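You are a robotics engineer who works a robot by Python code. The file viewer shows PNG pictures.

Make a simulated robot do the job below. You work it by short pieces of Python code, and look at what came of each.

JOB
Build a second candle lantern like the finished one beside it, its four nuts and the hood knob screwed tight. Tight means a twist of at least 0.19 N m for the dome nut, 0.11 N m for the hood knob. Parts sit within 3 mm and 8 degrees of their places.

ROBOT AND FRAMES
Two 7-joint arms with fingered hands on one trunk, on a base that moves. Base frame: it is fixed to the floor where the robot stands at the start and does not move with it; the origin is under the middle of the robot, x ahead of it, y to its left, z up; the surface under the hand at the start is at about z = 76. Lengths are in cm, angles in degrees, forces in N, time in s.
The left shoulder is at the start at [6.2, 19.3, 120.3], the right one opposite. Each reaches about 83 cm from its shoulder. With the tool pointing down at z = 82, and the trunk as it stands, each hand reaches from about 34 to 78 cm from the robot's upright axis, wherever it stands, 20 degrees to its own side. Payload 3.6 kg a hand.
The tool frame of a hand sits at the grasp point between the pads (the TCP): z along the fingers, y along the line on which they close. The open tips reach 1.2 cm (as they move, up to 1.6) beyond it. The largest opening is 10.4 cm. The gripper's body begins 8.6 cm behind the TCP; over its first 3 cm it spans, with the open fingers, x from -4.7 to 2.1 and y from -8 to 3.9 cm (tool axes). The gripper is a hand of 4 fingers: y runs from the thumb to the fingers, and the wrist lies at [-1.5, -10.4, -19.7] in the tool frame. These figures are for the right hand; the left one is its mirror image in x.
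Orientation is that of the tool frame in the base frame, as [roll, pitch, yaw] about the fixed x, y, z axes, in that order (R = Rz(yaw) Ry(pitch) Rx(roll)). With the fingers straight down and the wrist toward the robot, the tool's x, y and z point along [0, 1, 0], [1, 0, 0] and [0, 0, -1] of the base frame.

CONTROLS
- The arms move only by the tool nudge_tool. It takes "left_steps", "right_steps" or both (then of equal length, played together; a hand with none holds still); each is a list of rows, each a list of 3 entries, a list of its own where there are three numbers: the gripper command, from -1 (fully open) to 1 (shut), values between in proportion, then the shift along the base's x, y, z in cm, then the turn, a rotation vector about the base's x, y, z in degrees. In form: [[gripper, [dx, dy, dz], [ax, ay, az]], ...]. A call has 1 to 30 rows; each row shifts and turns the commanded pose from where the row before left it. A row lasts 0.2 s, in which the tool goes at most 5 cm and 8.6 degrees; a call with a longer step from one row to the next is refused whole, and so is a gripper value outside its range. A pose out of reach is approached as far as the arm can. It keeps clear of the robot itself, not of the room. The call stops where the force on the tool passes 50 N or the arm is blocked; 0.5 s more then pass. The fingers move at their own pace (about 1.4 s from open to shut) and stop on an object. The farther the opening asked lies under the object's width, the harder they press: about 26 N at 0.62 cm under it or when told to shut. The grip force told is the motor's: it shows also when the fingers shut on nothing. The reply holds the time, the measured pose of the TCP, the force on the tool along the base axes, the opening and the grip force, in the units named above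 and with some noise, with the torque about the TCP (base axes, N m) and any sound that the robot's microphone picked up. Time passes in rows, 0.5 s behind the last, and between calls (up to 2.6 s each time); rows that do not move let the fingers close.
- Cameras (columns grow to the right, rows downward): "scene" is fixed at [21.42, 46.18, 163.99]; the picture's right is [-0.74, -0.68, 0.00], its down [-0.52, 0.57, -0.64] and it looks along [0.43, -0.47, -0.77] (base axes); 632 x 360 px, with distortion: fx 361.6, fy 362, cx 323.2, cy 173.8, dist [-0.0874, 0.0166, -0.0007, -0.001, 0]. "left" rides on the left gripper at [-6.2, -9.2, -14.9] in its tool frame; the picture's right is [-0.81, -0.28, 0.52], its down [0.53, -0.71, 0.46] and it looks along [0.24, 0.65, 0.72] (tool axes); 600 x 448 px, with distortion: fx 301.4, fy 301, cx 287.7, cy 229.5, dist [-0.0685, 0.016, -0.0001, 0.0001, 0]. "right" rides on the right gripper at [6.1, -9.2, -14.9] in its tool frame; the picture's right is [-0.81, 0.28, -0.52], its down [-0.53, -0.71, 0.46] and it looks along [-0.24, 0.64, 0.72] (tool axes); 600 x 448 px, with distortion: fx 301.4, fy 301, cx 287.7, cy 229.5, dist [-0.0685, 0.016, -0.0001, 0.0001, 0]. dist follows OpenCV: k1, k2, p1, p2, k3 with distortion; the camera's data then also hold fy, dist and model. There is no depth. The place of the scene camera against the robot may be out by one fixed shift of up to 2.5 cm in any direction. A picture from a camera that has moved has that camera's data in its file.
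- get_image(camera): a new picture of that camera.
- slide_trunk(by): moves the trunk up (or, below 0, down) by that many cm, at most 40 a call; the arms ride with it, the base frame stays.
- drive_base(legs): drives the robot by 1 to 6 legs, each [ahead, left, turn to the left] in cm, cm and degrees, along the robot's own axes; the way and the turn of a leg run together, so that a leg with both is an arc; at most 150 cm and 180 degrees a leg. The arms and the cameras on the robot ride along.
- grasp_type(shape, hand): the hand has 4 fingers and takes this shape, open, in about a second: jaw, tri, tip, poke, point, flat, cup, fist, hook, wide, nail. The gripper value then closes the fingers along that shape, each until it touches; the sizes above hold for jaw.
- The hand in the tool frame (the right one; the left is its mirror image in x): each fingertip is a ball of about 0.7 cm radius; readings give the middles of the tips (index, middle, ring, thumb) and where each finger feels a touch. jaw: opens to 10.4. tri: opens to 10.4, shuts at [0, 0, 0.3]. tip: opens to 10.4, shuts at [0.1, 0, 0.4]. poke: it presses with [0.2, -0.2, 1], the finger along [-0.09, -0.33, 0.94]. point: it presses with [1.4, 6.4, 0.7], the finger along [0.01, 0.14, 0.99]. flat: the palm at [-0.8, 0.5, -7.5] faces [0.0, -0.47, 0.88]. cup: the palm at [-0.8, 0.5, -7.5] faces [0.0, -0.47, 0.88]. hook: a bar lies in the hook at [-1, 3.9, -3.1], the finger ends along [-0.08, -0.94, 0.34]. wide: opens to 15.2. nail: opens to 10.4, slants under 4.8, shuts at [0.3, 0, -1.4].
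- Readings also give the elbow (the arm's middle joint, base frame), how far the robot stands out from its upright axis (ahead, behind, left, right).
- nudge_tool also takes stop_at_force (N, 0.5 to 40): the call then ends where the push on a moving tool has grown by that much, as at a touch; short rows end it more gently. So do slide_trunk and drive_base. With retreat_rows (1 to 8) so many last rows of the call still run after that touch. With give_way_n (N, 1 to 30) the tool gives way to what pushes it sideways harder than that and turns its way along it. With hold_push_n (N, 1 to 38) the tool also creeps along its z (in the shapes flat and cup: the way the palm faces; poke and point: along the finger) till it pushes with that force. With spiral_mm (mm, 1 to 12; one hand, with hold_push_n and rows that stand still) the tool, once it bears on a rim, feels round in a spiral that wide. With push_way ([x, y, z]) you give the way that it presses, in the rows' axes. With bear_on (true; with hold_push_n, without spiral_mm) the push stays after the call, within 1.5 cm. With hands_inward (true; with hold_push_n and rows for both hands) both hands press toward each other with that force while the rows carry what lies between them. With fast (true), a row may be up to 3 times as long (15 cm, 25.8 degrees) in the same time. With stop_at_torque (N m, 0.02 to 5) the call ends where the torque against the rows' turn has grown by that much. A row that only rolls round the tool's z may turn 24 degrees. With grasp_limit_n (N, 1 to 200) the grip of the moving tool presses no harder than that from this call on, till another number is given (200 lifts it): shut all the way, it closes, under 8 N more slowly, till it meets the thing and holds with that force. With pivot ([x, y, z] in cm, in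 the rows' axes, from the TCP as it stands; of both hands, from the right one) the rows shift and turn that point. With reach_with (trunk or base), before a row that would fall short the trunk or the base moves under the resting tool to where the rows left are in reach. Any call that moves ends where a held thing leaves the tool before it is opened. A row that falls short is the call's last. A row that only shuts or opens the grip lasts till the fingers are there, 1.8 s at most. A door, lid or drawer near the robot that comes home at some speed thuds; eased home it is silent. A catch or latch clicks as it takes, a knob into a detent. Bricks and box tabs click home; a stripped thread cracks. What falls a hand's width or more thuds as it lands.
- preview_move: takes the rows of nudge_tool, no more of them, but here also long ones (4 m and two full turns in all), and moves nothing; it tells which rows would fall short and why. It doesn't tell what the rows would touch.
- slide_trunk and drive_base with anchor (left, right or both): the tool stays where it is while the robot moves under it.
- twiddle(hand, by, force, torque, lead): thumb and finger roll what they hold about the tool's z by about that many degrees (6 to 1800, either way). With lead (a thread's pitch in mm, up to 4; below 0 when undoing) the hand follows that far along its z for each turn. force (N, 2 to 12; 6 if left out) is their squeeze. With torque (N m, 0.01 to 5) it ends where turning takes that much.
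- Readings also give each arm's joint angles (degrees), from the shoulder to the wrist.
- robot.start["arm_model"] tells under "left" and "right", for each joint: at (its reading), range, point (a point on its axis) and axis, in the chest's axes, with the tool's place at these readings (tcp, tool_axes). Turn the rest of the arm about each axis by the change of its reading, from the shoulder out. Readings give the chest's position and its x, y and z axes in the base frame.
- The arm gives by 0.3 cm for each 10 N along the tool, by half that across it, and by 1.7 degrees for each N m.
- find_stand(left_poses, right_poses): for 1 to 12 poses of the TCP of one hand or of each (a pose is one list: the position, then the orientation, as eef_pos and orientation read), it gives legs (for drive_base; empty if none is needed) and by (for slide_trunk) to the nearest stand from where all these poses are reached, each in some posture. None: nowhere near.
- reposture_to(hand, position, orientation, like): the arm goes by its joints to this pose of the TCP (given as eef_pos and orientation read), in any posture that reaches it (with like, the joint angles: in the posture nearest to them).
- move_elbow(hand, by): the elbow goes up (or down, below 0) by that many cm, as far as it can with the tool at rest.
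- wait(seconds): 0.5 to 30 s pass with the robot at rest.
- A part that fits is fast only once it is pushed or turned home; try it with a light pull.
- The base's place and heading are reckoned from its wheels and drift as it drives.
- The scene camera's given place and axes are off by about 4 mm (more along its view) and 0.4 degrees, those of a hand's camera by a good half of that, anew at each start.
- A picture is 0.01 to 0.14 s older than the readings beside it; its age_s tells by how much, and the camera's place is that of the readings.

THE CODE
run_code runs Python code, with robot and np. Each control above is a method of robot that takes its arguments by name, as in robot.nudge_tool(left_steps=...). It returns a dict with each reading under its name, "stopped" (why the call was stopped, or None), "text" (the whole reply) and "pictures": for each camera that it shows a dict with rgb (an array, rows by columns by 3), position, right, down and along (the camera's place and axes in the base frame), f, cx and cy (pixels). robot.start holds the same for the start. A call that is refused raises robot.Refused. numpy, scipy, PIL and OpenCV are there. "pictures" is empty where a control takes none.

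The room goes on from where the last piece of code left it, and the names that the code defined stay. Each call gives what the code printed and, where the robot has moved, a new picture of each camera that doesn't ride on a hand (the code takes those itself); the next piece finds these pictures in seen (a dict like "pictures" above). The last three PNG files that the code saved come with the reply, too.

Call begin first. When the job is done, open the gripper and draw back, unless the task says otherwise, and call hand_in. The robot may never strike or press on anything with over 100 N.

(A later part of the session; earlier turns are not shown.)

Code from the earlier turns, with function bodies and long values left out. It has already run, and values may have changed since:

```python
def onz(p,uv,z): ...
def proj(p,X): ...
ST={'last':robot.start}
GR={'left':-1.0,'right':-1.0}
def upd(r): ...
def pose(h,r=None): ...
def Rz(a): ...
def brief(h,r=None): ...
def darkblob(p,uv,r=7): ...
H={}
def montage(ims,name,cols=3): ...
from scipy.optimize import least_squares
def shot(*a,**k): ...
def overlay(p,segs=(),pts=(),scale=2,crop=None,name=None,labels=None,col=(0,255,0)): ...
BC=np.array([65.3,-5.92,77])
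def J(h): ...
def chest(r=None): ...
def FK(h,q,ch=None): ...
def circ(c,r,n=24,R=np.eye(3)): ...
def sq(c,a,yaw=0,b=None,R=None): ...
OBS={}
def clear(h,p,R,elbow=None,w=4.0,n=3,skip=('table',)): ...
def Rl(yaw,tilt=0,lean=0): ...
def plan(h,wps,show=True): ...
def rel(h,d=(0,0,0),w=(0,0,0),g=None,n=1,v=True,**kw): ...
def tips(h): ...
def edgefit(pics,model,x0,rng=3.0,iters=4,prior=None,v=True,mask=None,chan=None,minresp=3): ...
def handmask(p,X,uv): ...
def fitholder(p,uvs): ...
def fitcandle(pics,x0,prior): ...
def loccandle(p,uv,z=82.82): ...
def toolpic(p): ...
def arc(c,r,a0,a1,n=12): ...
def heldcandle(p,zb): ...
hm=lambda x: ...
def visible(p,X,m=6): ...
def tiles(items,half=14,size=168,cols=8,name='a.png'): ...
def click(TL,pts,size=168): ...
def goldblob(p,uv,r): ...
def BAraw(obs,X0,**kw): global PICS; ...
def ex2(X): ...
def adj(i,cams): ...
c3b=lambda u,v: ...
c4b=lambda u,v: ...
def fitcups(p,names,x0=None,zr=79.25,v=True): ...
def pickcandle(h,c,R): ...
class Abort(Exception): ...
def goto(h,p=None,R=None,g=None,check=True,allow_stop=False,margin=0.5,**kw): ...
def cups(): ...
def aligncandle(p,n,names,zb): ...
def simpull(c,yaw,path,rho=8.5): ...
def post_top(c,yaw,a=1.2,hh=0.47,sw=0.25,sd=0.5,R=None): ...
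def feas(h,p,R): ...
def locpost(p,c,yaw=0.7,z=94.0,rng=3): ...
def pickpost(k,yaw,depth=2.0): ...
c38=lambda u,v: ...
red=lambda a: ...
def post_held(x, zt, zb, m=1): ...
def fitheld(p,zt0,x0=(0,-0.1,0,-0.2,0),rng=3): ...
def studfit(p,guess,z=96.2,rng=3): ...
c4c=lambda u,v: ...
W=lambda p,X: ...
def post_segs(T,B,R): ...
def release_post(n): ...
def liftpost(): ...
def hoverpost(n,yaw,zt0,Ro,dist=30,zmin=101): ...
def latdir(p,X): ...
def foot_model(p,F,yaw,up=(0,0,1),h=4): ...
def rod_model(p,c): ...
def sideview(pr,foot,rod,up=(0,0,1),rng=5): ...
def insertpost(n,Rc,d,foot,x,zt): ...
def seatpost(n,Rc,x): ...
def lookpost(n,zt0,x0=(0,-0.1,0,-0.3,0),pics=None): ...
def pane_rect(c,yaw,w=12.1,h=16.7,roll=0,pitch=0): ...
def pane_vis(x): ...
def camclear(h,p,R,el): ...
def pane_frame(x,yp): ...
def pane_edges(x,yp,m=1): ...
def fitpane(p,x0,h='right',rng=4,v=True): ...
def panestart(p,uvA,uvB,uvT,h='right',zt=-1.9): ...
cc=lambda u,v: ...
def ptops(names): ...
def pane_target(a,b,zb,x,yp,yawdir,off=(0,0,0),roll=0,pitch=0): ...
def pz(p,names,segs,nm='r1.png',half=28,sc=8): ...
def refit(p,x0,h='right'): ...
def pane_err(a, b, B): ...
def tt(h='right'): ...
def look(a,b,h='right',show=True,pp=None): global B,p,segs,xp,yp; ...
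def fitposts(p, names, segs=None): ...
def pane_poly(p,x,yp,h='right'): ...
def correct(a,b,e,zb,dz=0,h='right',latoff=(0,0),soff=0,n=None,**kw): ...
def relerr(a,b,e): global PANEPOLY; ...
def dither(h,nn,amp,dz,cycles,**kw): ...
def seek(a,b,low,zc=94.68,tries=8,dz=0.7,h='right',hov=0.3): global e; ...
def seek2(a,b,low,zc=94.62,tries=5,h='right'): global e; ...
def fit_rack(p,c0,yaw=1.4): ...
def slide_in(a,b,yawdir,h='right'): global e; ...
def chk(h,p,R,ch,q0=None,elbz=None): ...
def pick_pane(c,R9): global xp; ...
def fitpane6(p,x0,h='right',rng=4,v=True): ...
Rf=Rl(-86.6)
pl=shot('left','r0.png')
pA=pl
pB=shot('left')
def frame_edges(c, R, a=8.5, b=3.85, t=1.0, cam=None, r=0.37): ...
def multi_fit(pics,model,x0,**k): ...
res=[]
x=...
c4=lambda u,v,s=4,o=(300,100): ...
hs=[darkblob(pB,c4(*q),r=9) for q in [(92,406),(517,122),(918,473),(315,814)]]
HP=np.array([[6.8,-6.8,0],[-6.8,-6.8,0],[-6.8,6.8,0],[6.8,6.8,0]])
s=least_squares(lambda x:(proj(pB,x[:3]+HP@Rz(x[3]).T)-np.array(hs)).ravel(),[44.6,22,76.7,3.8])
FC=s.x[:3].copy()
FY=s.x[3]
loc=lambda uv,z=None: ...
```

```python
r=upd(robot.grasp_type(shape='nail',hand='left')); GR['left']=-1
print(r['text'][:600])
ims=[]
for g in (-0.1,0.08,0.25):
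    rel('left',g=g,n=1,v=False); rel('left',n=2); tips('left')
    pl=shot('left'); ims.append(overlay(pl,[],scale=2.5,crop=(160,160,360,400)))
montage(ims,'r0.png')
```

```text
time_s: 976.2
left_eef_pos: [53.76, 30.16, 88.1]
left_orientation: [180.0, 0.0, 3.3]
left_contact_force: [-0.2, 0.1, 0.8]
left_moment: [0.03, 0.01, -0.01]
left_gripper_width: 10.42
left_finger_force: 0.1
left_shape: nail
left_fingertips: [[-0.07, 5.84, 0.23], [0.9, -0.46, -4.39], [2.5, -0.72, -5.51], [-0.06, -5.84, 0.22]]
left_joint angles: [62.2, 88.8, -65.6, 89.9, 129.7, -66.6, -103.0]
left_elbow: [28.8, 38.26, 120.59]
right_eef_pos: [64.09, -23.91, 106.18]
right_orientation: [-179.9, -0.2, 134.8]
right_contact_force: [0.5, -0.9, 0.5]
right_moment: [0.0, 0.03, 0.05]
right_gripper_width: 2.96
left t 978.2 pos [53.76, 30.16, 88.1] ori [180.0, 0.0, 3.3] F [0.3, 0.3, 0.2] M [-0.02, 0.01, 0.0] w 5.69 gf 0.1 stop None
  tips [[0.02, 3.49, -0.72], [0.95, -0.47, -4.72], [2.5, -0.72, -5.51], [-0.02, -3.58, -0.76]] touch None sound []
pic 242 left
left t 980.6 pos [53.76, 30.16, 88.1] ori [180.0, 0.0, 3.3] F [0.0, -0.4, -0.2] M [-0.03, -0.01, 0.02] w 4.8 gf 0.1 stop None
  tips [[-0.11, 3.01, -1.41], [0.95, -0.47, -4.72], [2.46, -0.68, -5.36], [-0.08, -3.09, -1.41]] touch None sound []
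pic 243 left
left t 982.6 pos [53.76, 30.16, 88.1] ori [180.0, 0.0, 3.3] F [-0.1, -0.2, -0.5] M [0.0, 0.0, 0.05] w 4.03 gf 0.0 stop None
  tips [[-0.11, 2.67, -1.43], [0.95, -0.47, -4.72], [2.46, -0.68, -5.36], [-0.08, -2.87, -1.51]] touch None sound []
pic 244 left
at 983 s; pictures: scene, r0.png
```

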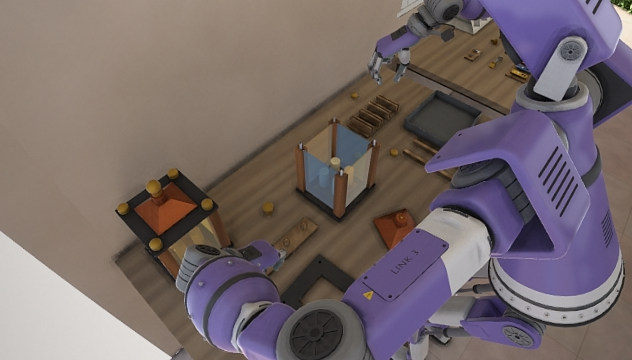

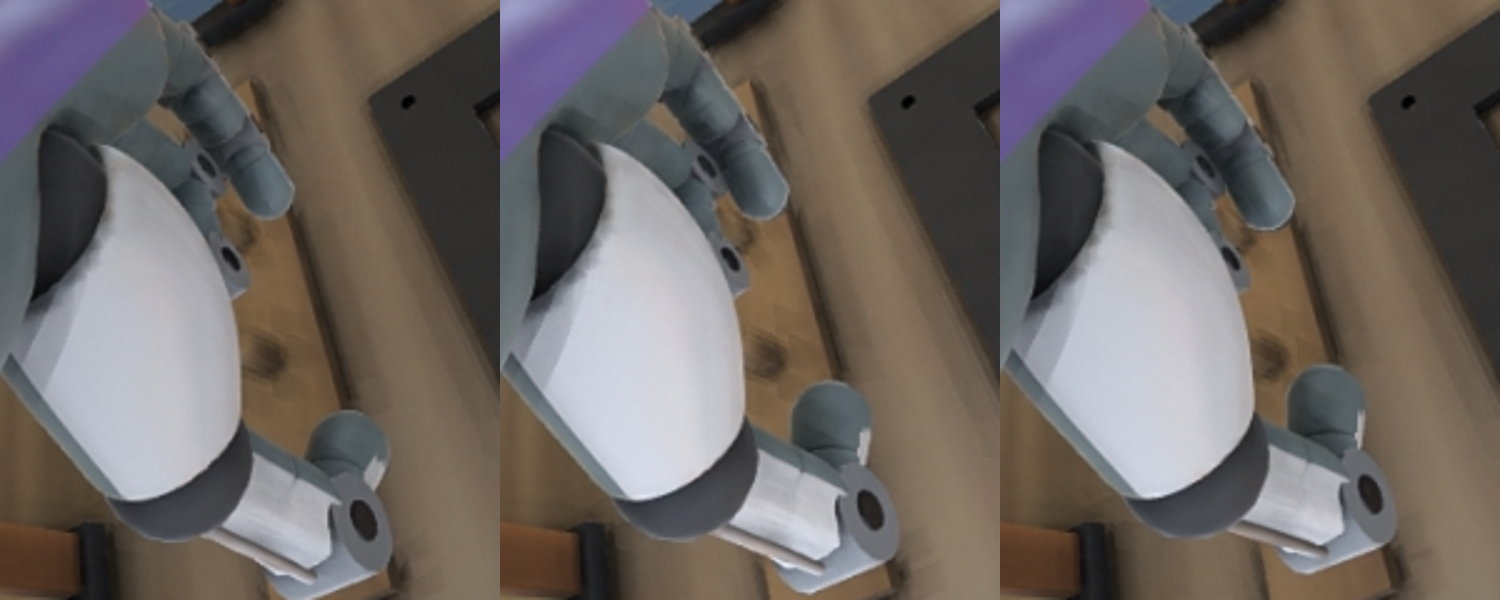

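```python
r=upd(robot.grasp_type(shape='tri',hand='left')); GR['left']=-1
rel('left',g=-0.05,n=1,v=False); rel('left',n=2); tips('left')
Rf=Rl(-90+FY)
G=FC+Rz(FY)@[0,6.5,0]; print(G)
goto('left',(G[0],G[1],84),Rf)
goto('left',(G[0],G[1],78.6),Rf,fine=1,step=2)
pl=shot('left')
overlay(pl,[sq(FC,8.5,FY),sq(FC,4.5,FY)],pts=[W(pl,t) for t in pl['tips']],name='r0.png');
```

```text
left t 985.7 pos [53.76, 30.16, 88.1] ori [180.0, 0.0, 3.3] F [-0.2, -0.4, 0.2] M [0.0, 0.01, 0.03] w 5.47 gf 0.1 stop None
  tips [[-0.76, 3.48, 0.45], [0.9, 3.42, 0.43], [2.46, -0.68, -5.36], [0.02, -3.45, 0.29]] touch None sound []
[44.11 28.47 76.68]
left t 987.3 pos [44.04, 28.39, 84.12] ori [-179.9, 0.1, 3.8] F [0.0, -0.3, 0.7] M [0.01, 0.03, 0.01] w 5.47 gf 0.1 stop None
left t 989.9 pos [44.14, 28.63, 78.46] ori [-179.9, 0.1, 3.2] F [-0.6, -0.8, 0.3] M [-0.04, -0.01, 0.03] w 5.47 gf 0.0 stop None
pic 245 left
at 990 s; pictures: scene, r0.png
```

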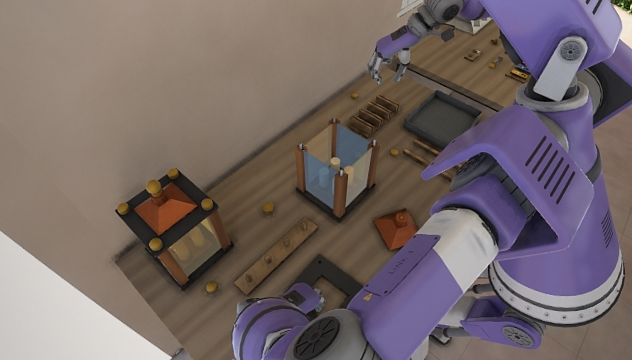

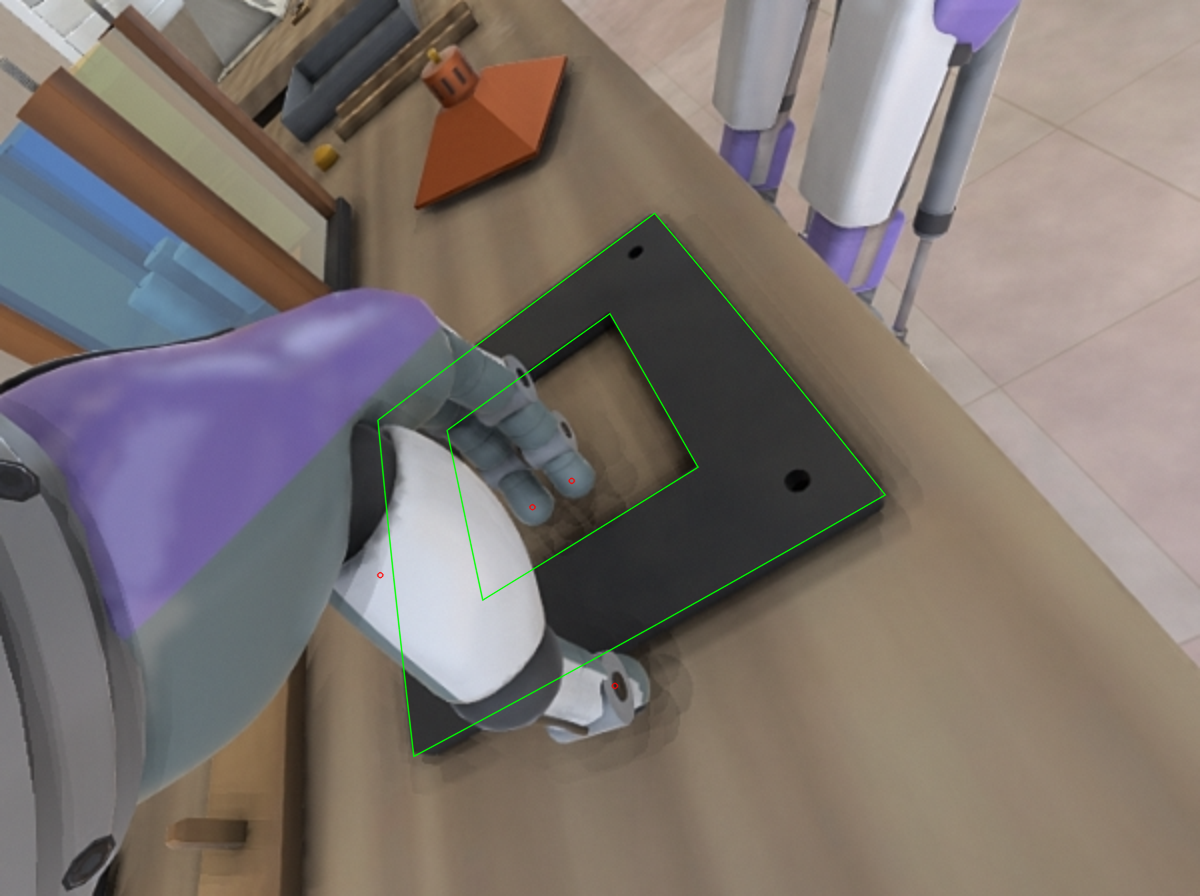

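```python
def meanF(h,t=1.0):
    r=upd(robot.wait(seconds=t)); print('meanF',r.get(h+'_mean force'),'M',r[h+'_moment'],'w',r[h+'_gripper_width'],'gf',r[h+'_finger_force']); return np.array(r.get(h+'_mean force'))
F0=meanF('left')
rel('left',(0,-0.12,-2.0),n=12,stop_at_force=3.5); tips('left')
rel('left',g=0.12,n=2); 
rel('left',g=1,n=6,grasp_limit_n=16,hold_push_n=3); tips('left')
meanF('left')
p0=shot('left')
rel('left',(0,0,1.2),n=5); tips('left')
meanF('left')
pl=shot('left','r0.png')
```

```text
meanF [-0.1, 0.03, 0.03] M [0.06, 0.02, -0.03] w 5.47 gf 0.0
left t 993.8 pos [44.13, 28.46, 77.41] ori [-180.0, 0.1, 3.2] F [-0.3, 0.4, -0.3] M [0.0, -0.03, 0.01] w 5.46 gf 0.0 stop stopped in row 10 (left hand): the force on the tool changed by as much as was asked; the commanded pose now lies on the row's line, as far along as the tool got
  tips [[-0.86, 3.42, 0.35], [0.9, 3.42, 0.43], [2.46, -0.68, -5.36], [0.02, -3.45, 0.29]] touch [None, [1.31, 3.3, 1.22], None, None] sound []
left t 994.9 pos [44.2, 28.51, 77.24] ori [-180.0, 0.1, 3.2] F [0.1, -0.1, 0.9] M [-0.04, -0.06, 0.01] w 4.5 gf 0.0 stop None
left t 996.6 pos [44.16, 28.48, 77.19] ori [-179.9, 0.1, 3.2] F [0.3, -0.2, 3.0] M [0.03, 0.01, -0.01] w 3.42 gf 16.0 stop None
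  tips [[-0.76, 2.41, 0.37], [0.9, 2.4, 0.44], [2.51, -0.57, -6.36], [-0.01, -2.48, 0.27]] touch [[-0.92, 1.96, 0.51], [0.88, 1.89, 0.47], None, [0.01, -2.08, 0.44]] sound []
meanF [-0.29, -0.36, 3.38] M [0.0, 0.04, 0.0] w 3.42 gf 16.0
pic 246 left
left t 999.6 pos [44.07, 28.46, 78.08] ori [-179.8, 0.1, 3.4] F [0.4, 0.3, -3.0] M [0.08, 0.0, 0.02] w 2.69 gf 15.7 stop None
  tips [[-0.89, 1.86, 0.38], [0.77, 2.12, 0.31], [2.46, -0.41, -6.52], [0.03, -1.87, 0.18]] touch [[-1.33, 1.95, 1.1], [0.41, 1.84, 1.12], None, [0.37, -2.13, 1.0]] sound []
meanF [0.07, -0.09, -2.77] M [0.06, -0.01, 0.12] w 2.68 gf 16.0
pic 247 left
at 1001 s; pictures: scene, r0.png
```

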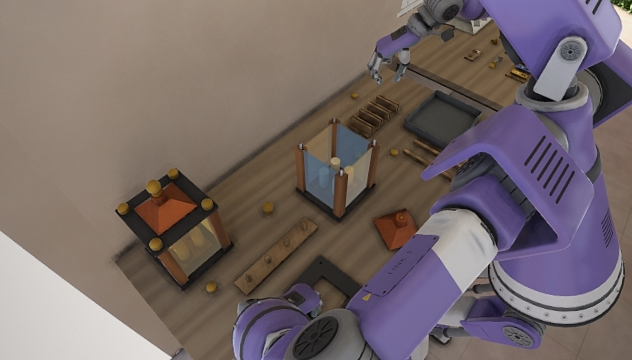

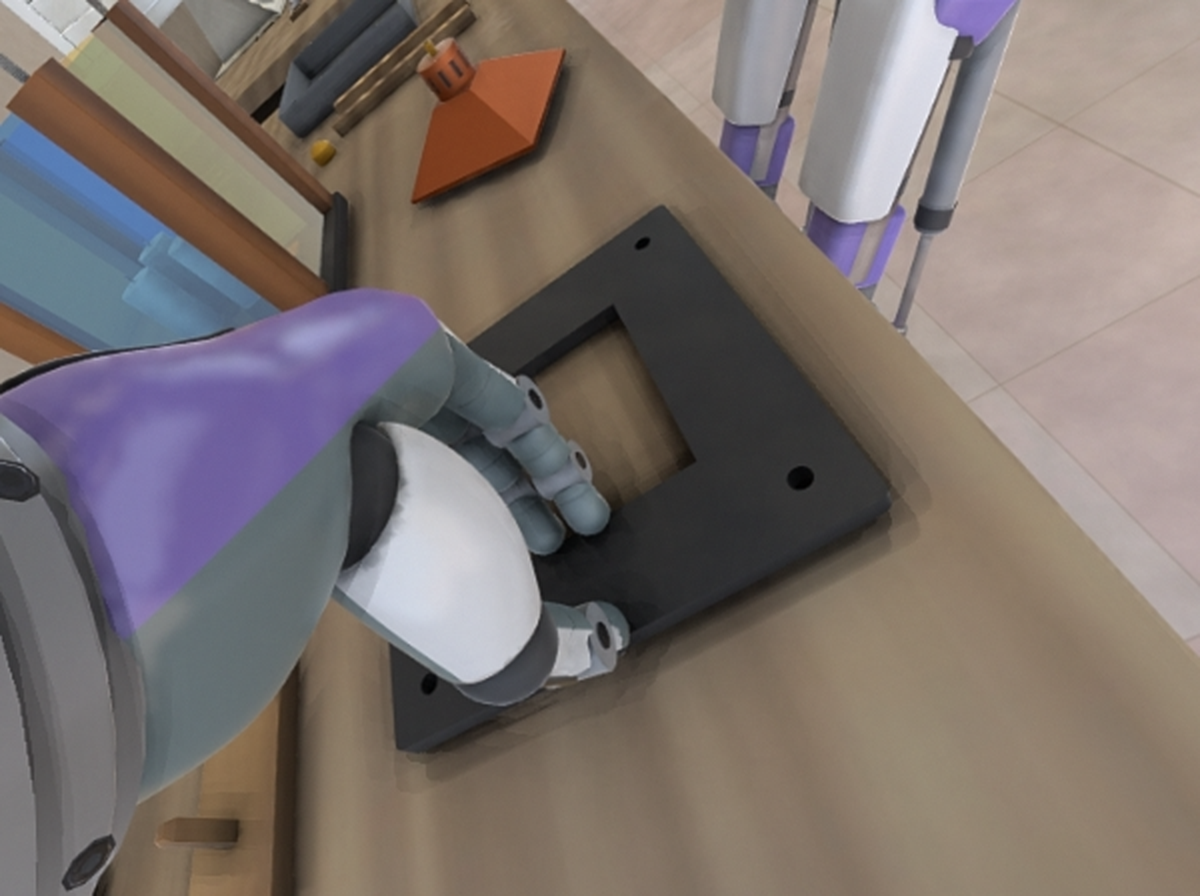

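```python
rel('left',(0,0,-0.6),n=4,stop_at_force=4)
rel('left',g=-0.05,n=1); 
rel('left',(0,0,4),n=3)
r=upd(robot.grasp_type(shape='nail',hand='left')); GR['left']=-1
rel('left',g=0.05,n=1,v=False); rel('left',n=2); tips('left')
pl=shot('left')
def fit_frame_table(p,x0):
    X=x0[:3]+HP@Rz(x0[3]).T; uv=proj(p,X); ok=handmask(p,X,uv); hs=[darkblob(p,u,r=9) if o else None for u,o in zip(uv,ok)]
    idx=[i for i in range(4) if hs[i] is not None]; print(idx,[np.round(hs[i]-uv[i],1) for i in idx])
    s=least_squares(lambda x:np.r_[(proj(p,x[:3]+HP[idx]@Rz(x[3]).T)-np.array([hs[i] for i in idx])).ravel(),(x[2]-76.7)*10],x0); print(s.x,np.round(s.fun,2)); return s.x
x=fit_frame_table(pl,np.r_[FC,FY])
overlay(pl,[sq(x[:3],8.5,x[3]),sq(x[:3],4.5,x[3])],name='r0.png');
```

```text
left t 1002.1 pos [44.23, 28.44, 77.85] ori [-180.0, 0.1, 3.4] F [-0.4, 0.5, 2.9] M [-0.08, 0.02, 0.06] w 2.67 gf 16.2 stop None
left t 1003.1 pos [44.22, 28.52, 77.77] ori [180.0, 0.0, 3.3] F [0.3, 0.5, -0.6] M [0.01, 0.0, 0.02] w 5.49 gf 0.0 stop None
left t 1004.2 pos [44.16, 28.5, 81.51] ori [180.0, 0.0, 3.3] F [0.3, -0.3, 0.3] M [0.01, -0.02, 0.02] w 5.48 gf 0.0 stop None
left t 1007.2 pos [44.15, 28.49, 81.52] ori [180.0, 0.0, 3.3] F [-0.3, 0.1, 0.3] M [0.03, -0.01, 0.0] w 4.94 gf 0.1 stop None
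  tips [[-0.06, 3.22, -1.23], [0.87, -0.43, -4.67], [2.42, -0.73, -5.59], [-0.09, -3.21, -1.38]] touch None sound []
pic 248 left
[1, 2] [array([4.7, 0.3]), array([2.9, 5. ])]
[44.35 22.21 76.69  2.09] [-0.09 -0.13  0.04  0.07 -0.08]
at 1008 s; pictures: scene, r0.png
```

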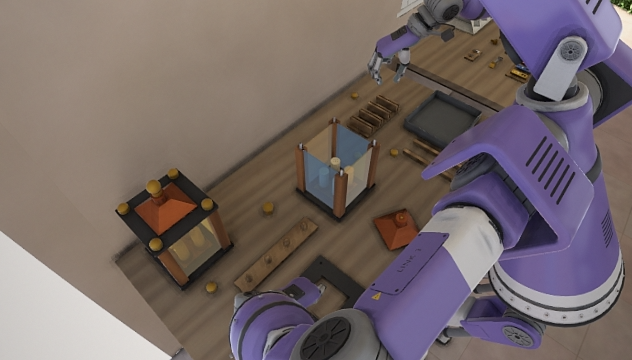

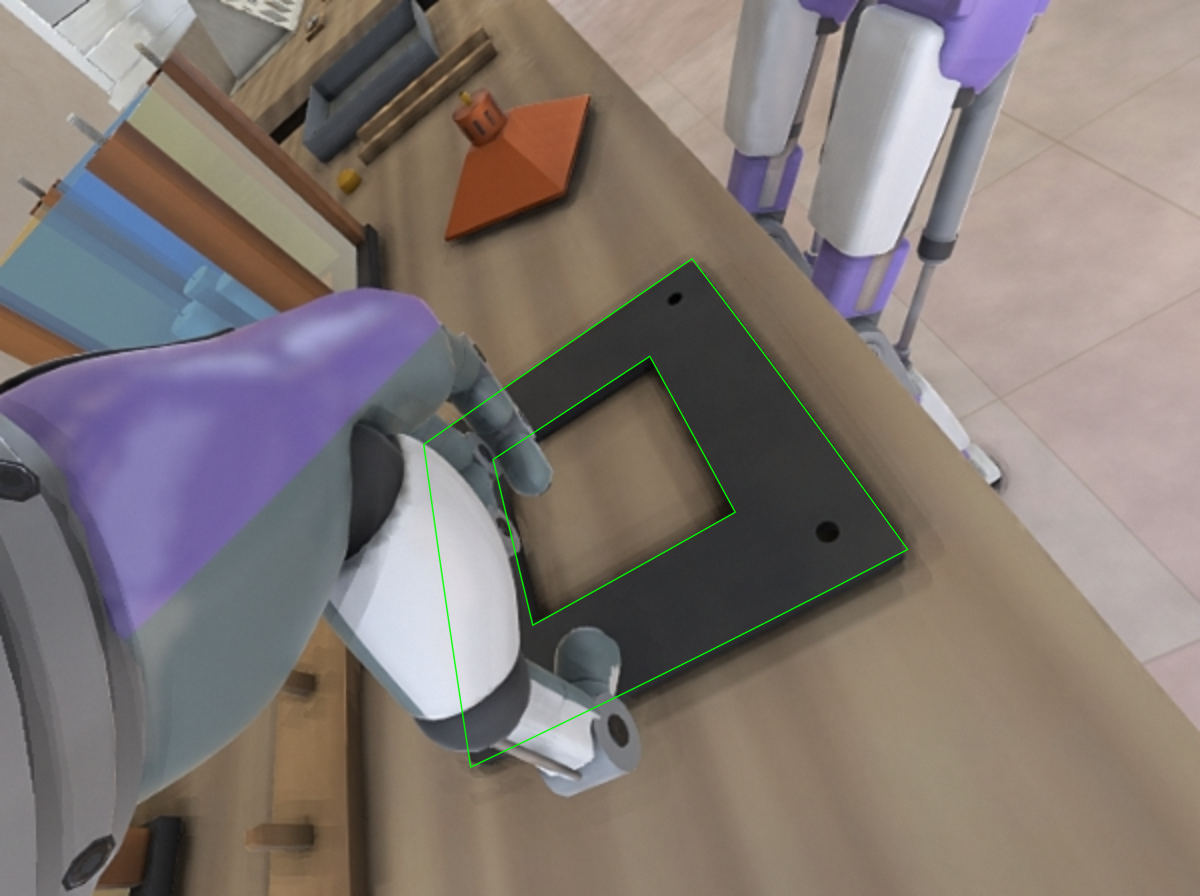

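```python
FC=x[:3].copy();FY=x[3]
Rf=Rl(-90+FY); G=FC+Rz(FY)@[0,6.5,0]; print(G)
goto('left',(G[0],G[1],77.2),Rf,fine=1,step=2,margin=None)
rel('left',(0,0,-2.4),n=14,stop_at_force=3.5); tips('left')
p0=shot('left')
rel('left',g=1,n=7,grasp_limit_n=14,hold_push_n=3); tips('left')
meanF('left')
p1=shot('left')
rel('left',(0,0,1.2),n=4); tips('left')
meanF('left')
pl=shot('left')
montage([overlay(q,[],scale=2,crop=(200,90,480,400)) for q in (p0,p1,pl)],'r0.png')
```

```text
[44.11 28.7  76.69]
left t 1010.3 pos [44.09, 28.81, 77.07] ori [-179.7, -0.2, 2.3] F [-1.0, 1.1, -0.6] M [-0.01, -0.02, -0.04] w 4.94 gf 0.1 stop None
left t 1013.4 pos [44.3, 28.7, 75.53] ori [-179.8, -0.2, 2.3] F [-0.5, -0.4, 1.0] M [-0.05, 0.0, 0.02] w 4.94 gf 0.1 stop stopped in row 13 (left hand): the force on the tool changed by as much as was asked; the commanded pose now lies on the row's line, as far along as the tool got
  tips [[-0.06, 3.22, -1.23], [0.87, -0.43, -4.67], [2.42, -0.73, -5.59], [-0.09, -3.21, -1.38]] touch [[-0.4, 2.86, -0.48], None, None, None] sound []
pic 249 left
left t 1016.7 pos [44.28, 28.66, 75.5] ori [-179.7, -0.3, 2.4] F [1.1, -1.3, 3.8] M [0.06, -0.01, 0.04] w 3.49 gf 14.1 stop None
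  tips [[-0.19, 2.46, -1.39], [0.96, -0.3, -5.75], [2.49, -0.48, -6.62], [-0.13, -2.58, -1.52]] touch [[-0.05, 1.97, -1.13], None, None, [0.17, -2.01, -0.87]] sound []
meanF [1.35, -2.19, 3.17] M [0.02, 0.02, 0.02] w 3.49 gf 14.2
pic 250 left
left t 1019.3 pos [44.3, 28.71, 76.7] ori [-179.6, -0.2, 2.3] F [-0.1, -0.8, -2.8] M [0.05, 0.02, 0.01] w 3.32 gf 14.1 stop None
  tips [[-0.18, 2.42, -1.23], [0.88, -0.16, -5.93], [2.56, -0.38, -6.59], [-0.16, -2.6, -1.39]] touch [[0.15, 1.92, -0.73], None, None, [0.04, -1.99, -0.8]] sound []
meanF [-0.22, -0.19, -2.25] M [0.01, -0.02, -0.03] w 3.32 gf 13.9
pic 251 left
at 1021 s; pictures: scene, r0.png
```

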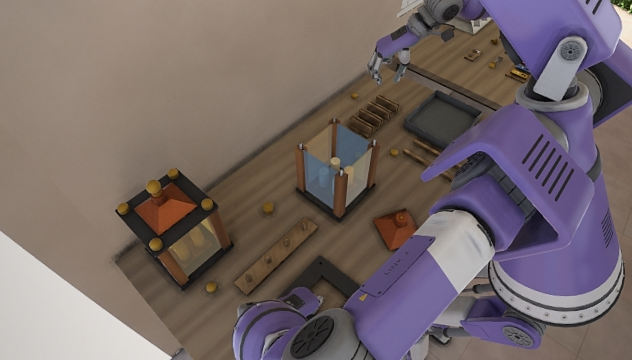

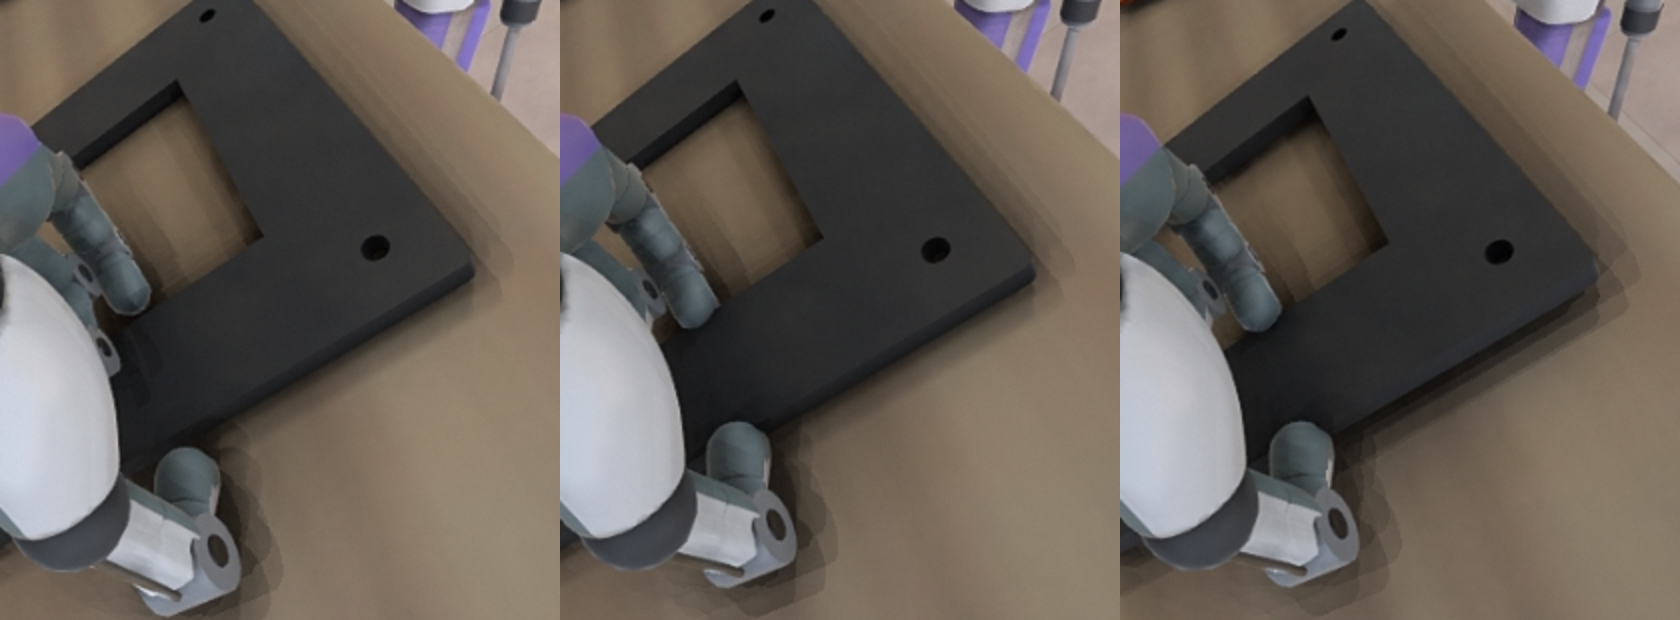

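```python
def hole_uv(p,uv): return darkblob(p,np.array(uv,float),r=10)
u1=hole_uv(pl,(200+(1498-1120)/2,90+251/2)); u2=hole_uv(pl,(200+(1339-1120)/2,90+34/2)); print(u1,u2)
meanF('left',15); tips('left')
p2=shot('left'); print(hole_uv(p2,u1),hole_uv(p2,u2))
rel('left',(0,0,-1.1),n=6,stop_at_force=4)
rel('left',g=0.05,n=1)
rel('left',(0,0,8),n=4)
```

```text
[389.24 215.51] [309.08 106.79]
meanF [-0.01, -0.15, -2.48] M [0.02, -0.02, -0.01] w 3.32 gf 14.3
  tips [[-0.18, 2.42, -1.23], [0.88, -0.16, -5.93], [2.56, -0.38, -6.59], [-0.16, -2.6, -1.39]] touch [[0.09, 2.03, -0.79], None, None, [0.16, -1.98, -0.75]] sound []
pic 252 left
[389.23 215.53] [309.03 106.8 ]
left t 1038.4 pos [44.26, 28.88, 75.83] ori [-179.9, -0.1, 2.2] F [-1.4, -0.3, -2.8] M [-0.03, -0.01, 0.0] w 3.34 gf 13.9 stop stopped in row 6 (left hand): the force on the tool changed by as much as was asked; the commanded pose now lies on the row's line, as far along as the tool got
left t 1039.8 pos [44.26, 28.89, 75.83] ori [-179.8, -0.1, 2.2] F [-0.4, 0.3, 0.1] M [0.0, -0.05, -0.03] w 4.96 gf 0.1 stop None
left t 1041.0 pos [44.2, 28.88, 83.72] ori [-179.6, -0.2, 2.2] F [0.0, -1.3, -0.1] M [-0.01, 0.01, -0.01] w 4.96 gf 0.1 stop None
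at 1041 s; pictures: scene
```

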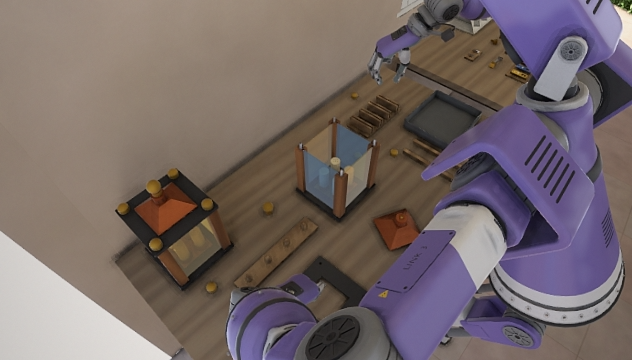

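```python
cp,cR=chest(); print(cp)
DX=2.7
def gposes(c,yaw,z):
    return ((np.r_[c[:2],z]+Rz(yaw)@[DX,6.5,0],Rl(-90+yaw)),(np.r_[c[:2],z]+Rz(yaw)@[-DX,-6.5,0],Rl(90+yaw)))
path=[(FC,2,84),(FC,2,75.5),(FC,2,88),(FC+[3,0,0],2,99),(np.array([55,10.]),1.5,100),(BC,1.3,100),(BC,1.3,94)]
for by in (6,10):
  ch=(np.array([cp[0],by,cp[2]]),cR); print(by)
  for k,h in enumerate(('left','right')):
    q=None
    for c,yw,z in path:
        pp,RR=gposes(c,yw,z)[k]; q=chk(h,pp,RR,ch,q)
        if h=='right': print('        ',clear(h,pp,RR,FK(h,q,ch)[2][3],n=2))
```

```text
[ 23.63 -12.03 123.18]
6
   [47. 29. 84.] [ 56  85 -72 126  99 -39 -65] err 0.0 0.0 el [ 29.  56. 118.] cam (1.5, 9.0)
   [47. 29. 76.] [ 50  75 -76 113  97 -33 -73] err 0.0 0.0 el [ 31.  55. 113.] cam (0.5, 9.1)
   [47. 29. 88.] [ 58  89 -68 131 102 -42 -63] err 0.0 0.0 el [ 28.  56. 120.] cam (2.1, 8.9)
   [50. 29. 99.] [ 70  91 -55 133 115 -59 -56] err 0.0 0.0 el [ 28.  56. 123.] cam (4.5, 7.9)
   [ 58.  17. 100.] [ 84  59 -62 124  97 -68 -29] err 0.0 0.0 el [ 42.  51. 115.] cam (4.0, 8.2)
   [ 67.   1. 100.] [ 94  25 -69  94  89 -69 -26] err 0.0 0.0 el [ 54.  36. 114.] cam (3.7, 8.3)
   [67.  1. 94.] [ 89  25 -72  92  86 -64 -29] err 0.0 0.0 el [ 53.  36. 111.] cam (3.4, 8.4)
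   [42. 16. 84.] [  90   20 -111  127   38  -48   29] err 0.0 0.0 el [ 53. -22. 110.] cam (-4.1, 8.0)
         [('fore-rodNR', 8.8), ('fore-PNR', 9.1)]
   [42. 16. 76.] [  80   19 -116  114   30  -39   25] err 0.0 0.0 el [ 50. -21. 105.] cam (-4.2, 8.0)
         [('knuck-table', 3.5), ('palm-table', 3.7)]
   [42. 16. 88.] [  94   20 -108  132   43  -51   31] err 0.0 0.0 el [ 54. -22. 112.] cam (-4.1, 8.0)
         [('fore-rodNR', 10.9), ('fore-rodNL', 11.3)]
   [45. 16. 99.] [109  22 -95 135  67 -54  26] err 0.0 0.0 el [ 55. -22. 120.] cam (-3.3, 8.4)
         [('thumb-PNL', 15.1), ('thumb-rodNL', 15.8)]
   [ 52.   3. 100.] [107  49 -90 132  91 -53 -11] err 0.0 0.0 el [ 48. -35. 120.] cam (0.7, 9.0)
         [('thumb-rodNL', 6.4), ('thumb-PNL', 7.0)]
   [ 62. -12. 100.] [103  64 -82 109 114 -66 -53] err 0.0 0.0 el [ 41. -40. 120.] cam (5.3, 7.3)
         [('thumb-rodNR', 6.1), ('index-rodNR', 6.5)]
   [ 62. -12.  94.] [ 97  63 -85 107 111 -60 -58] err 0.0 0.0 el [ 41. -40. 118.] cam (4.6, 7.8)
         [('thumb-paneR', 1.6), ('thumb-PNR', 2.3)]
10
   [47. 29. 84.] [ 55  79 -71 130  87 -40 -51] err 0.0 0.0 el [ 31.  59. 116.] cam (1.4, 9.0)
   [47. 29. 76.] [ 50  70 -75 116  85 -34 -59] err 0.0 0.0 el [ 32.  58. 111.] cam (0.5, 9.1)
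   [47. 29. 88.] [ 58  83 -67 135  91 -44 -49] err 0.0 0.0 el [ 30.  60. 118.] cam (1.9, 8.9)
   [50. 29. 99.] [ 72  84 -56 137 107 -59 -44] err 0.0 0.0 el [ 31.  60. 120.] cam (4.0, 8.2)
   [ 58.  17. 100.] [ 86  52 -63 124  92 -69 -22] err 0.0 0.0 el [ 45.  52. 114.] cam (3.3, 8.5)
   [ 67.   1. 100.] [ 95  19 -70  90  86 -69 -23] err 0.0 0.0 el [ 55.  37. 114.] cam (3.5, 8.4)
   [67.  1. 94.] [ 89  19 -73  88  83 -64 -27] err 0.0 0.0 el [ 54.  37. 111.] cam (3.2, 8.5)
   [42. 16. 84.] [  90   29 -112  132   37  -46   25] err 0.0 0.0 el [ 51. -22. 110.] cam (-3.9, 8.2)
         [('fore-rodNR', 9.4), ('fore-rodNL', 9.6)]
   [42. 16. 76.] [  80   27 -116  118   29  -37   22] err 0.0 0.0 el [ 49. -21. 106.] cam (-4.0, 8.1)
         [('knuck-table', 3.5), ('palm-table', 3.7)]
   [42. 16. 88.] [  95   29 -109  137   42  -49   27] err 0.0 0.0 el [ 52. -22. 112.] cam (-3.9, 8.2)
         [('fore-rodNR', 11.5), ('fore-rodNL', 11.8)]
   [45. 16. 99.] [110  31 -97 140  69 -52  23] err 0.0 0.0 el [ 54. -23. 121.] cam (-3.0, 8.5)
         [('thumb-PNL', 15.1), ('thumb-rodNL', 15.8)]
   [ 52.   3. 100.] [108  58 -91 134  97 -53 -20] err 0.0 0.0 el [ 44. -34. 121.] cam (1.5, 8.9)
         [('thumb-rodNL', 6.4), ('thumb-PNL', 7.0)]
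   [ 62. -12. 100.] [105  69 -85 106 118 -68 -61] err 0.0 0.0 el [ 39. -37. 121.] cam (5.8, 6.9)
         [('thumb-rodNR', 6.1), ('index-rodNR', 6.5)]
   [ 62. -12.  94.] [ 98  67 -88 104 116 -62 -66] err 0.0 0.0 el [ 40. -37. 119.] cam (5.0, 7.5)
         [('thumb-paneR', 1.6), ('thumb-PNR', 2.3)]
at 1041 s; pictures: none, as the robot has not moved
```

```python
goto('left',(46,22,96),Rl(-88))
goto('right',(60,-24,108),Rl(70))
r=upd(robot.drive_base(legs=[[-2.5,18,0]])); print(r['stopped'],r['robot x, y, heading'],r['chest position']); brief('left'); brief('right')
r=upd(robot.grasp_type(shape='nail',hand='right')); GR['right']=-1
rel('right',g=0.05,n=1,v=False)
goto('left',(49,33,90),Rl(-88))
pl=shot('left')
x=fit_frame_table(pl,np.r_[FC,FY])
overlay(pl,[sq(x[:3],8.5,x[3]),sq(x[:3],4.5,x[3])]+ptops(['NL','FL','FR','NR']),name='r0.png');
```

```text
left t 1042.8 pos [45.91, 21.84, 95.91] ori [179.6, 0.0, 2.2] F [-0.2, 0.3, -0.5] M [0.0, 0.03, 0.01] w 4.96 gf 0.1 stop None
right t 1044.5 pos [59.99, -23.89, 108.13] ori [179.7, 0.0, 160.0] F [-0.8, -0.2, -0.5] M [0.01, -0.02, -0.01] w 2.96 gf 0.0 stop None
None [17.29, 6.34, 0.0] [21.09, 6.16, 123.18]
left t 1046.8 pos [43.16, 40.13, 96.03] ori [179.6, 0.0, 2.5] F [0.6, 0.5, 0.3] M [0.0, -0.02, 0.0] w 4.96 gf 0.1 stop None
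right t 1046.8 pos [57.43, -5.59, 108.15] ori [179.8, 0.0, 160.1] F [-0.2, 0.4, -0.1] M [0.06, -0.01, 0.0] w 2.96 gf 0.1 stop None
left t 1051.2 pos [49.12, 32.84, 89.87] ori [179.8, -0.1, 2.4] F [-0.4, -0.3, 0.2] M [0.0, 0.0, -0.02] w 4.96 gf 0.0 stop None
pic 253 left
[0, 1, 2, 3] [array([1.6, 0.8]), array([ 2.2, -0.2]), array([ 4.9, -0.2]), array([3.7, 1.7])]
[44.09 22.49 76.72  2.63] [ 0.23  0.13  0.06  0.16 -0.21 -0.    0.12 -0.12  0.23]
at 1052 s; pictures: scene, r0.png
```

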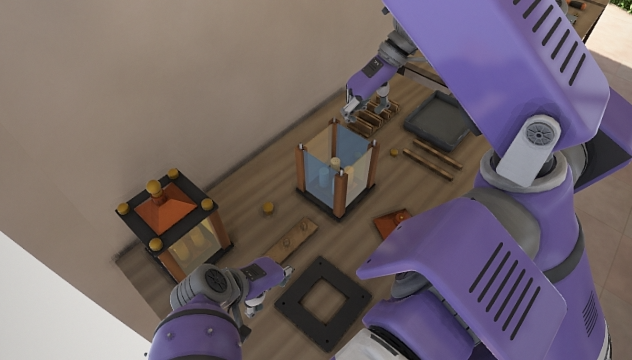

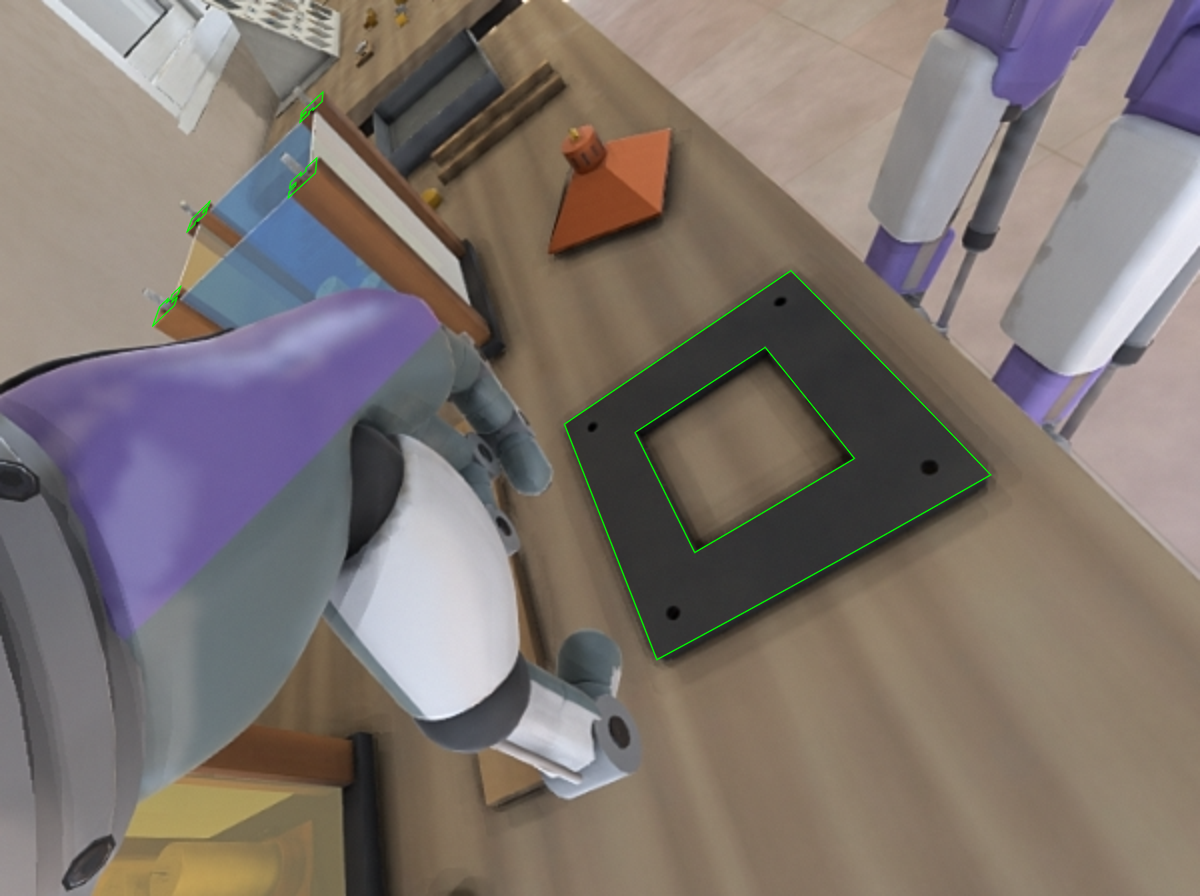

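```python
FC=x[:3].copy();FY=x[3]
(gl,Rgl),(gr,Rgr)=gposes(FC,FY,82)
plan('right',[((49,10,102),Rgr),((gr[0]+1,gr[1],92),Rgr),(gr,Rgr),(gr-[0,0,6.5],Rgr)])
def clr(h): print('   clear',clear(h,*pose(h),np.array(ST['last'][h+'_elbow']),w=ST['last'][h+'_gripper_width'],n=3))
goto('right',(49,10,102),Rgr); clr('right')
goto('right',(gr[0]+1,gr[1],92),Rgr); clr('right')
goto('right',gr,Rgr); clr('right'); J('right')
p=shot('right')
xr=fit_frame_table(p,np.r_[FC,FY])
overlay(p,[sq(xr[:3],8.5,xr[3]),sq(xr[:3],4.5,xr[3])],name='r0.png');
```

```text
every row is in reach
right t 1053.8 pos [49.01, 10.12, 102.36] ori [180.0, -0.2, -177.2] F [0.0, -0.1, -1.3] M [0.02, 0.03, 0.0] w 4.93 gf 0.0 stop None
   clear [('thumb-rodNL', 11.2), ('thumb-PNL', 11.4), ('thumb-paneL', 12.7)]
right t 1055.6 pos [42.57, 15.6, 91.75] ori [180.0, -0.2, -177.2] F [-0.1, -0.4, -0.2] M [0.0, 0.02, -0.02] w 4.93 gf 0.0 stop None
   clear [('palm-PNL', 14.4), ('cuff-PNL', 14.6), ('cuff-rodNL', 14.7)]
right t 1057.1 pos [41.86, 16.03, 82.06] ori [-180.0, 0.7, -177.2] F [0.3, 0.4, 0.1] M [-0.01, 0.02, 0.0] w 4.93 gf 0.1 stop None
   clear [('fore-rodNL', 8.9), ('fore-PNL', 8.9), ('fore-rodNR', 9.2)]
  J [93.9, 19.5, -114.4, 122.0, 39.7, -41.5, 27.5] elbow [51.14, -20.79, 110.65]
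pic 254 right
[1, 2] [array([ 2.4, -2.7]), array([ 1.4, -1.6])]
[44.13 22.77 76.71  2.66] [ 0.08 -0.14 -0.18  0.25  0.14]
at 1058 s; pictures: scene, r0.png
```

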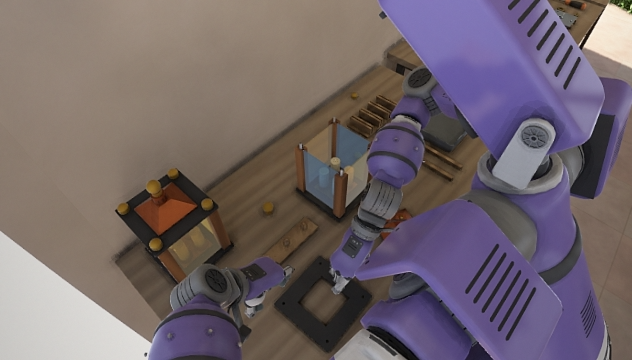

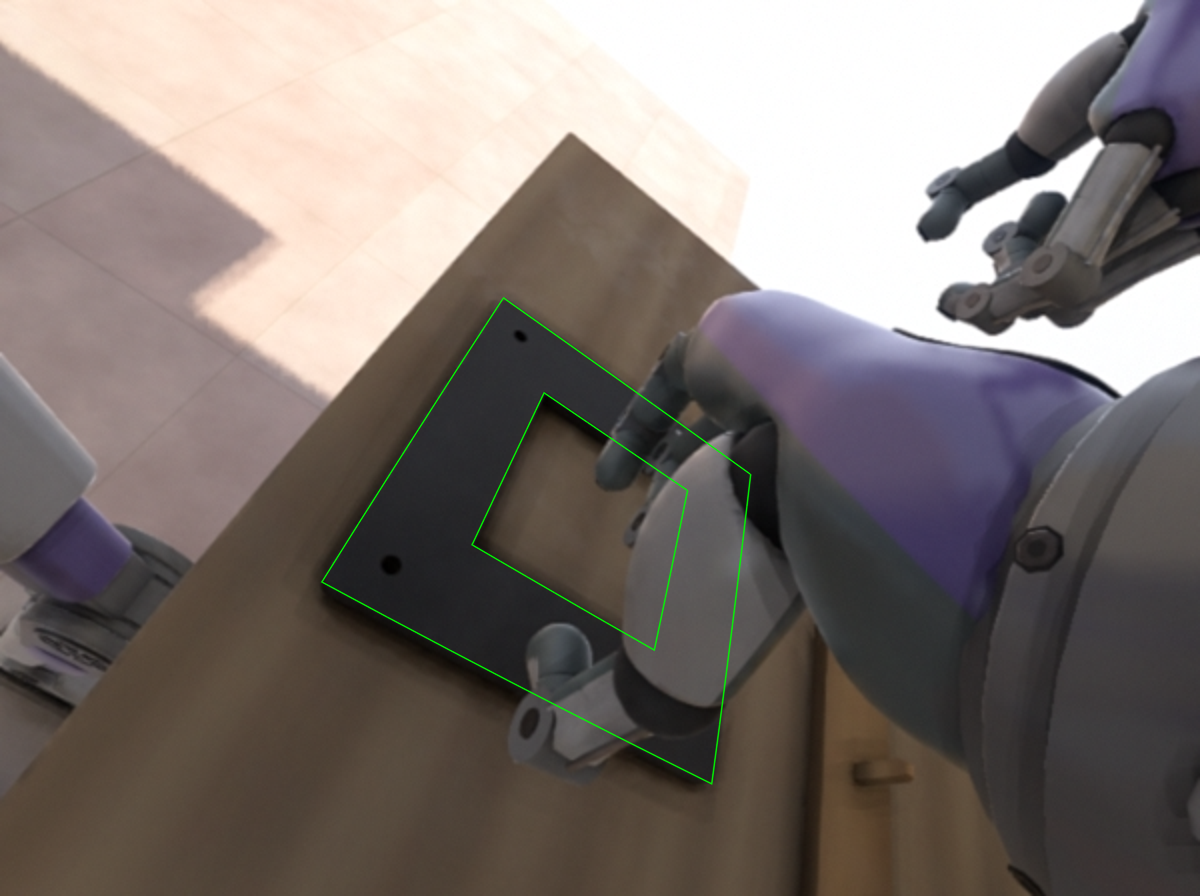

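```python
def nail_down(h,xf,k):
    g,Rg=gposes(xf[:3],xf[3],77.4)[k]
    rel(h,g=0.0,n=1,v=False)
    goto(h,g,Rg,fine=1,step=2,margin=None)
    p=shot(h); x2=fit_frame_table(p,xf)
    g2=gposes(x2[:3],x2[3],77.4)[k][0]; d=g2-p['tp']; d[2]=0; print('corr',d)
    if np.linalg.norm(d)>0.12: rel(h,d,n=2)
    rel(h,(0,0,-2.4),n=14,stop_at_force=3.5); tips(h)
    assert pose(h)[0][2]<76.2
    rel(h,g=0.1,n=1,v=False); rel(h,(0,0,-0.8),n=6,stop_at_force=3.5); tips(h)
    return x2
xr=nail_down('right',xr,1); clr('right')
goto('left',gl+[0,1,4],Rgl); goto('left',gl,Rgl)
pl=shot('left','r0.png'); xl=fit_frame_table(pl,np.r_[FC,FY])
p=shot('right','r1.png')
```

```text
right t 1060.6 pos [41.77, 16.02, 77.35] ori [-180.0, -0.2, -177.2] F [-0.6, -0.3, -0.2] M [-0.01, -0.02, -0.03] w 5.13 gf 0.0 stop None
pic 255 right
[0, 1, 2] [array([-0.3,  0.8]), array([-1.6,  0.3]), array([-1. ,  0.2])]
[44.07 22.68 76.72  2.66] [-0.39 -0.06  0.12  0.23  0.19 -0.19  0.23]
corr [-0.1   0.03  0.  ]
right t 1064.2 pos [41.48, 16.09, 75.68] ori [179.9, -0.2, -177.2] F [-0.3, 0.1, 0.8] M [-0.01, -0.02, 0.0] w 5.13 gf 0.0 stop stopped in row 13 (right hand): the force on the tool changed by as much as was asked; the commanded pose now lies on the row's line, as far along as the tool got
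  tips [[0.05, 3.35, -1.1], [-0.83, -0.43, -4.75], [-2.47, -0.66, -5.44], [0.04, -3.42, -1.27]] touch [[0.37, 3.12, -0.32], None, None, None] sound []
right t 1066.8 pos [41.56, 16.02, 75.36] ori [-180.0, -0.2, -177.2] F [-0.3, 0.2, 0.6] M [0.02, 0.01, -0.01] w 4.72 gf 0.1 stop stopped in row 5 (right hand): the force on the tool changed by as much as was asked; the commanded pose now lies on the row's line, as far along as the tool got
  tips [[0.16, 2.99, -1.44], [-0.78, -0.27, -4.73], [-2.47, -0.66, -5.44], [0.06, -3.14, -1.34]] touch [None, None, None, [-0.26, -2.5, -0.58]] sound []
   clear [('knuck-table', 3.3), ('palm-table', 3.6), ('fore-PNL', 6.3)]
left t 1068.0 pos [46.57, 30.1, 85.89] ori [179.8, -0.1, 2.4] F [0.0, -0.5, 0.3] M [0.03, 0.01, -0.04] w 4.96 gf 0.0 stop None
left t 1069.3 pos [46.4, 29.07, 82.09] ori [-179.7, 0.2, 2.9] F [0.2, 0.2, 0.1] M [0.02, 0.0, 0.0] w 4.96 gf 0.1 stop None
pic 256 left
[1, 2] [array([ 0.3, -0.8]), array([ 0.3, -1. ])]
[44.03 22.42 76.71  2.58] [ 0.1   0.14 -0.04 -0.07  0.08]
pic 257 right
at 1070 s; pictures: scene, r0.png, r1.png
```

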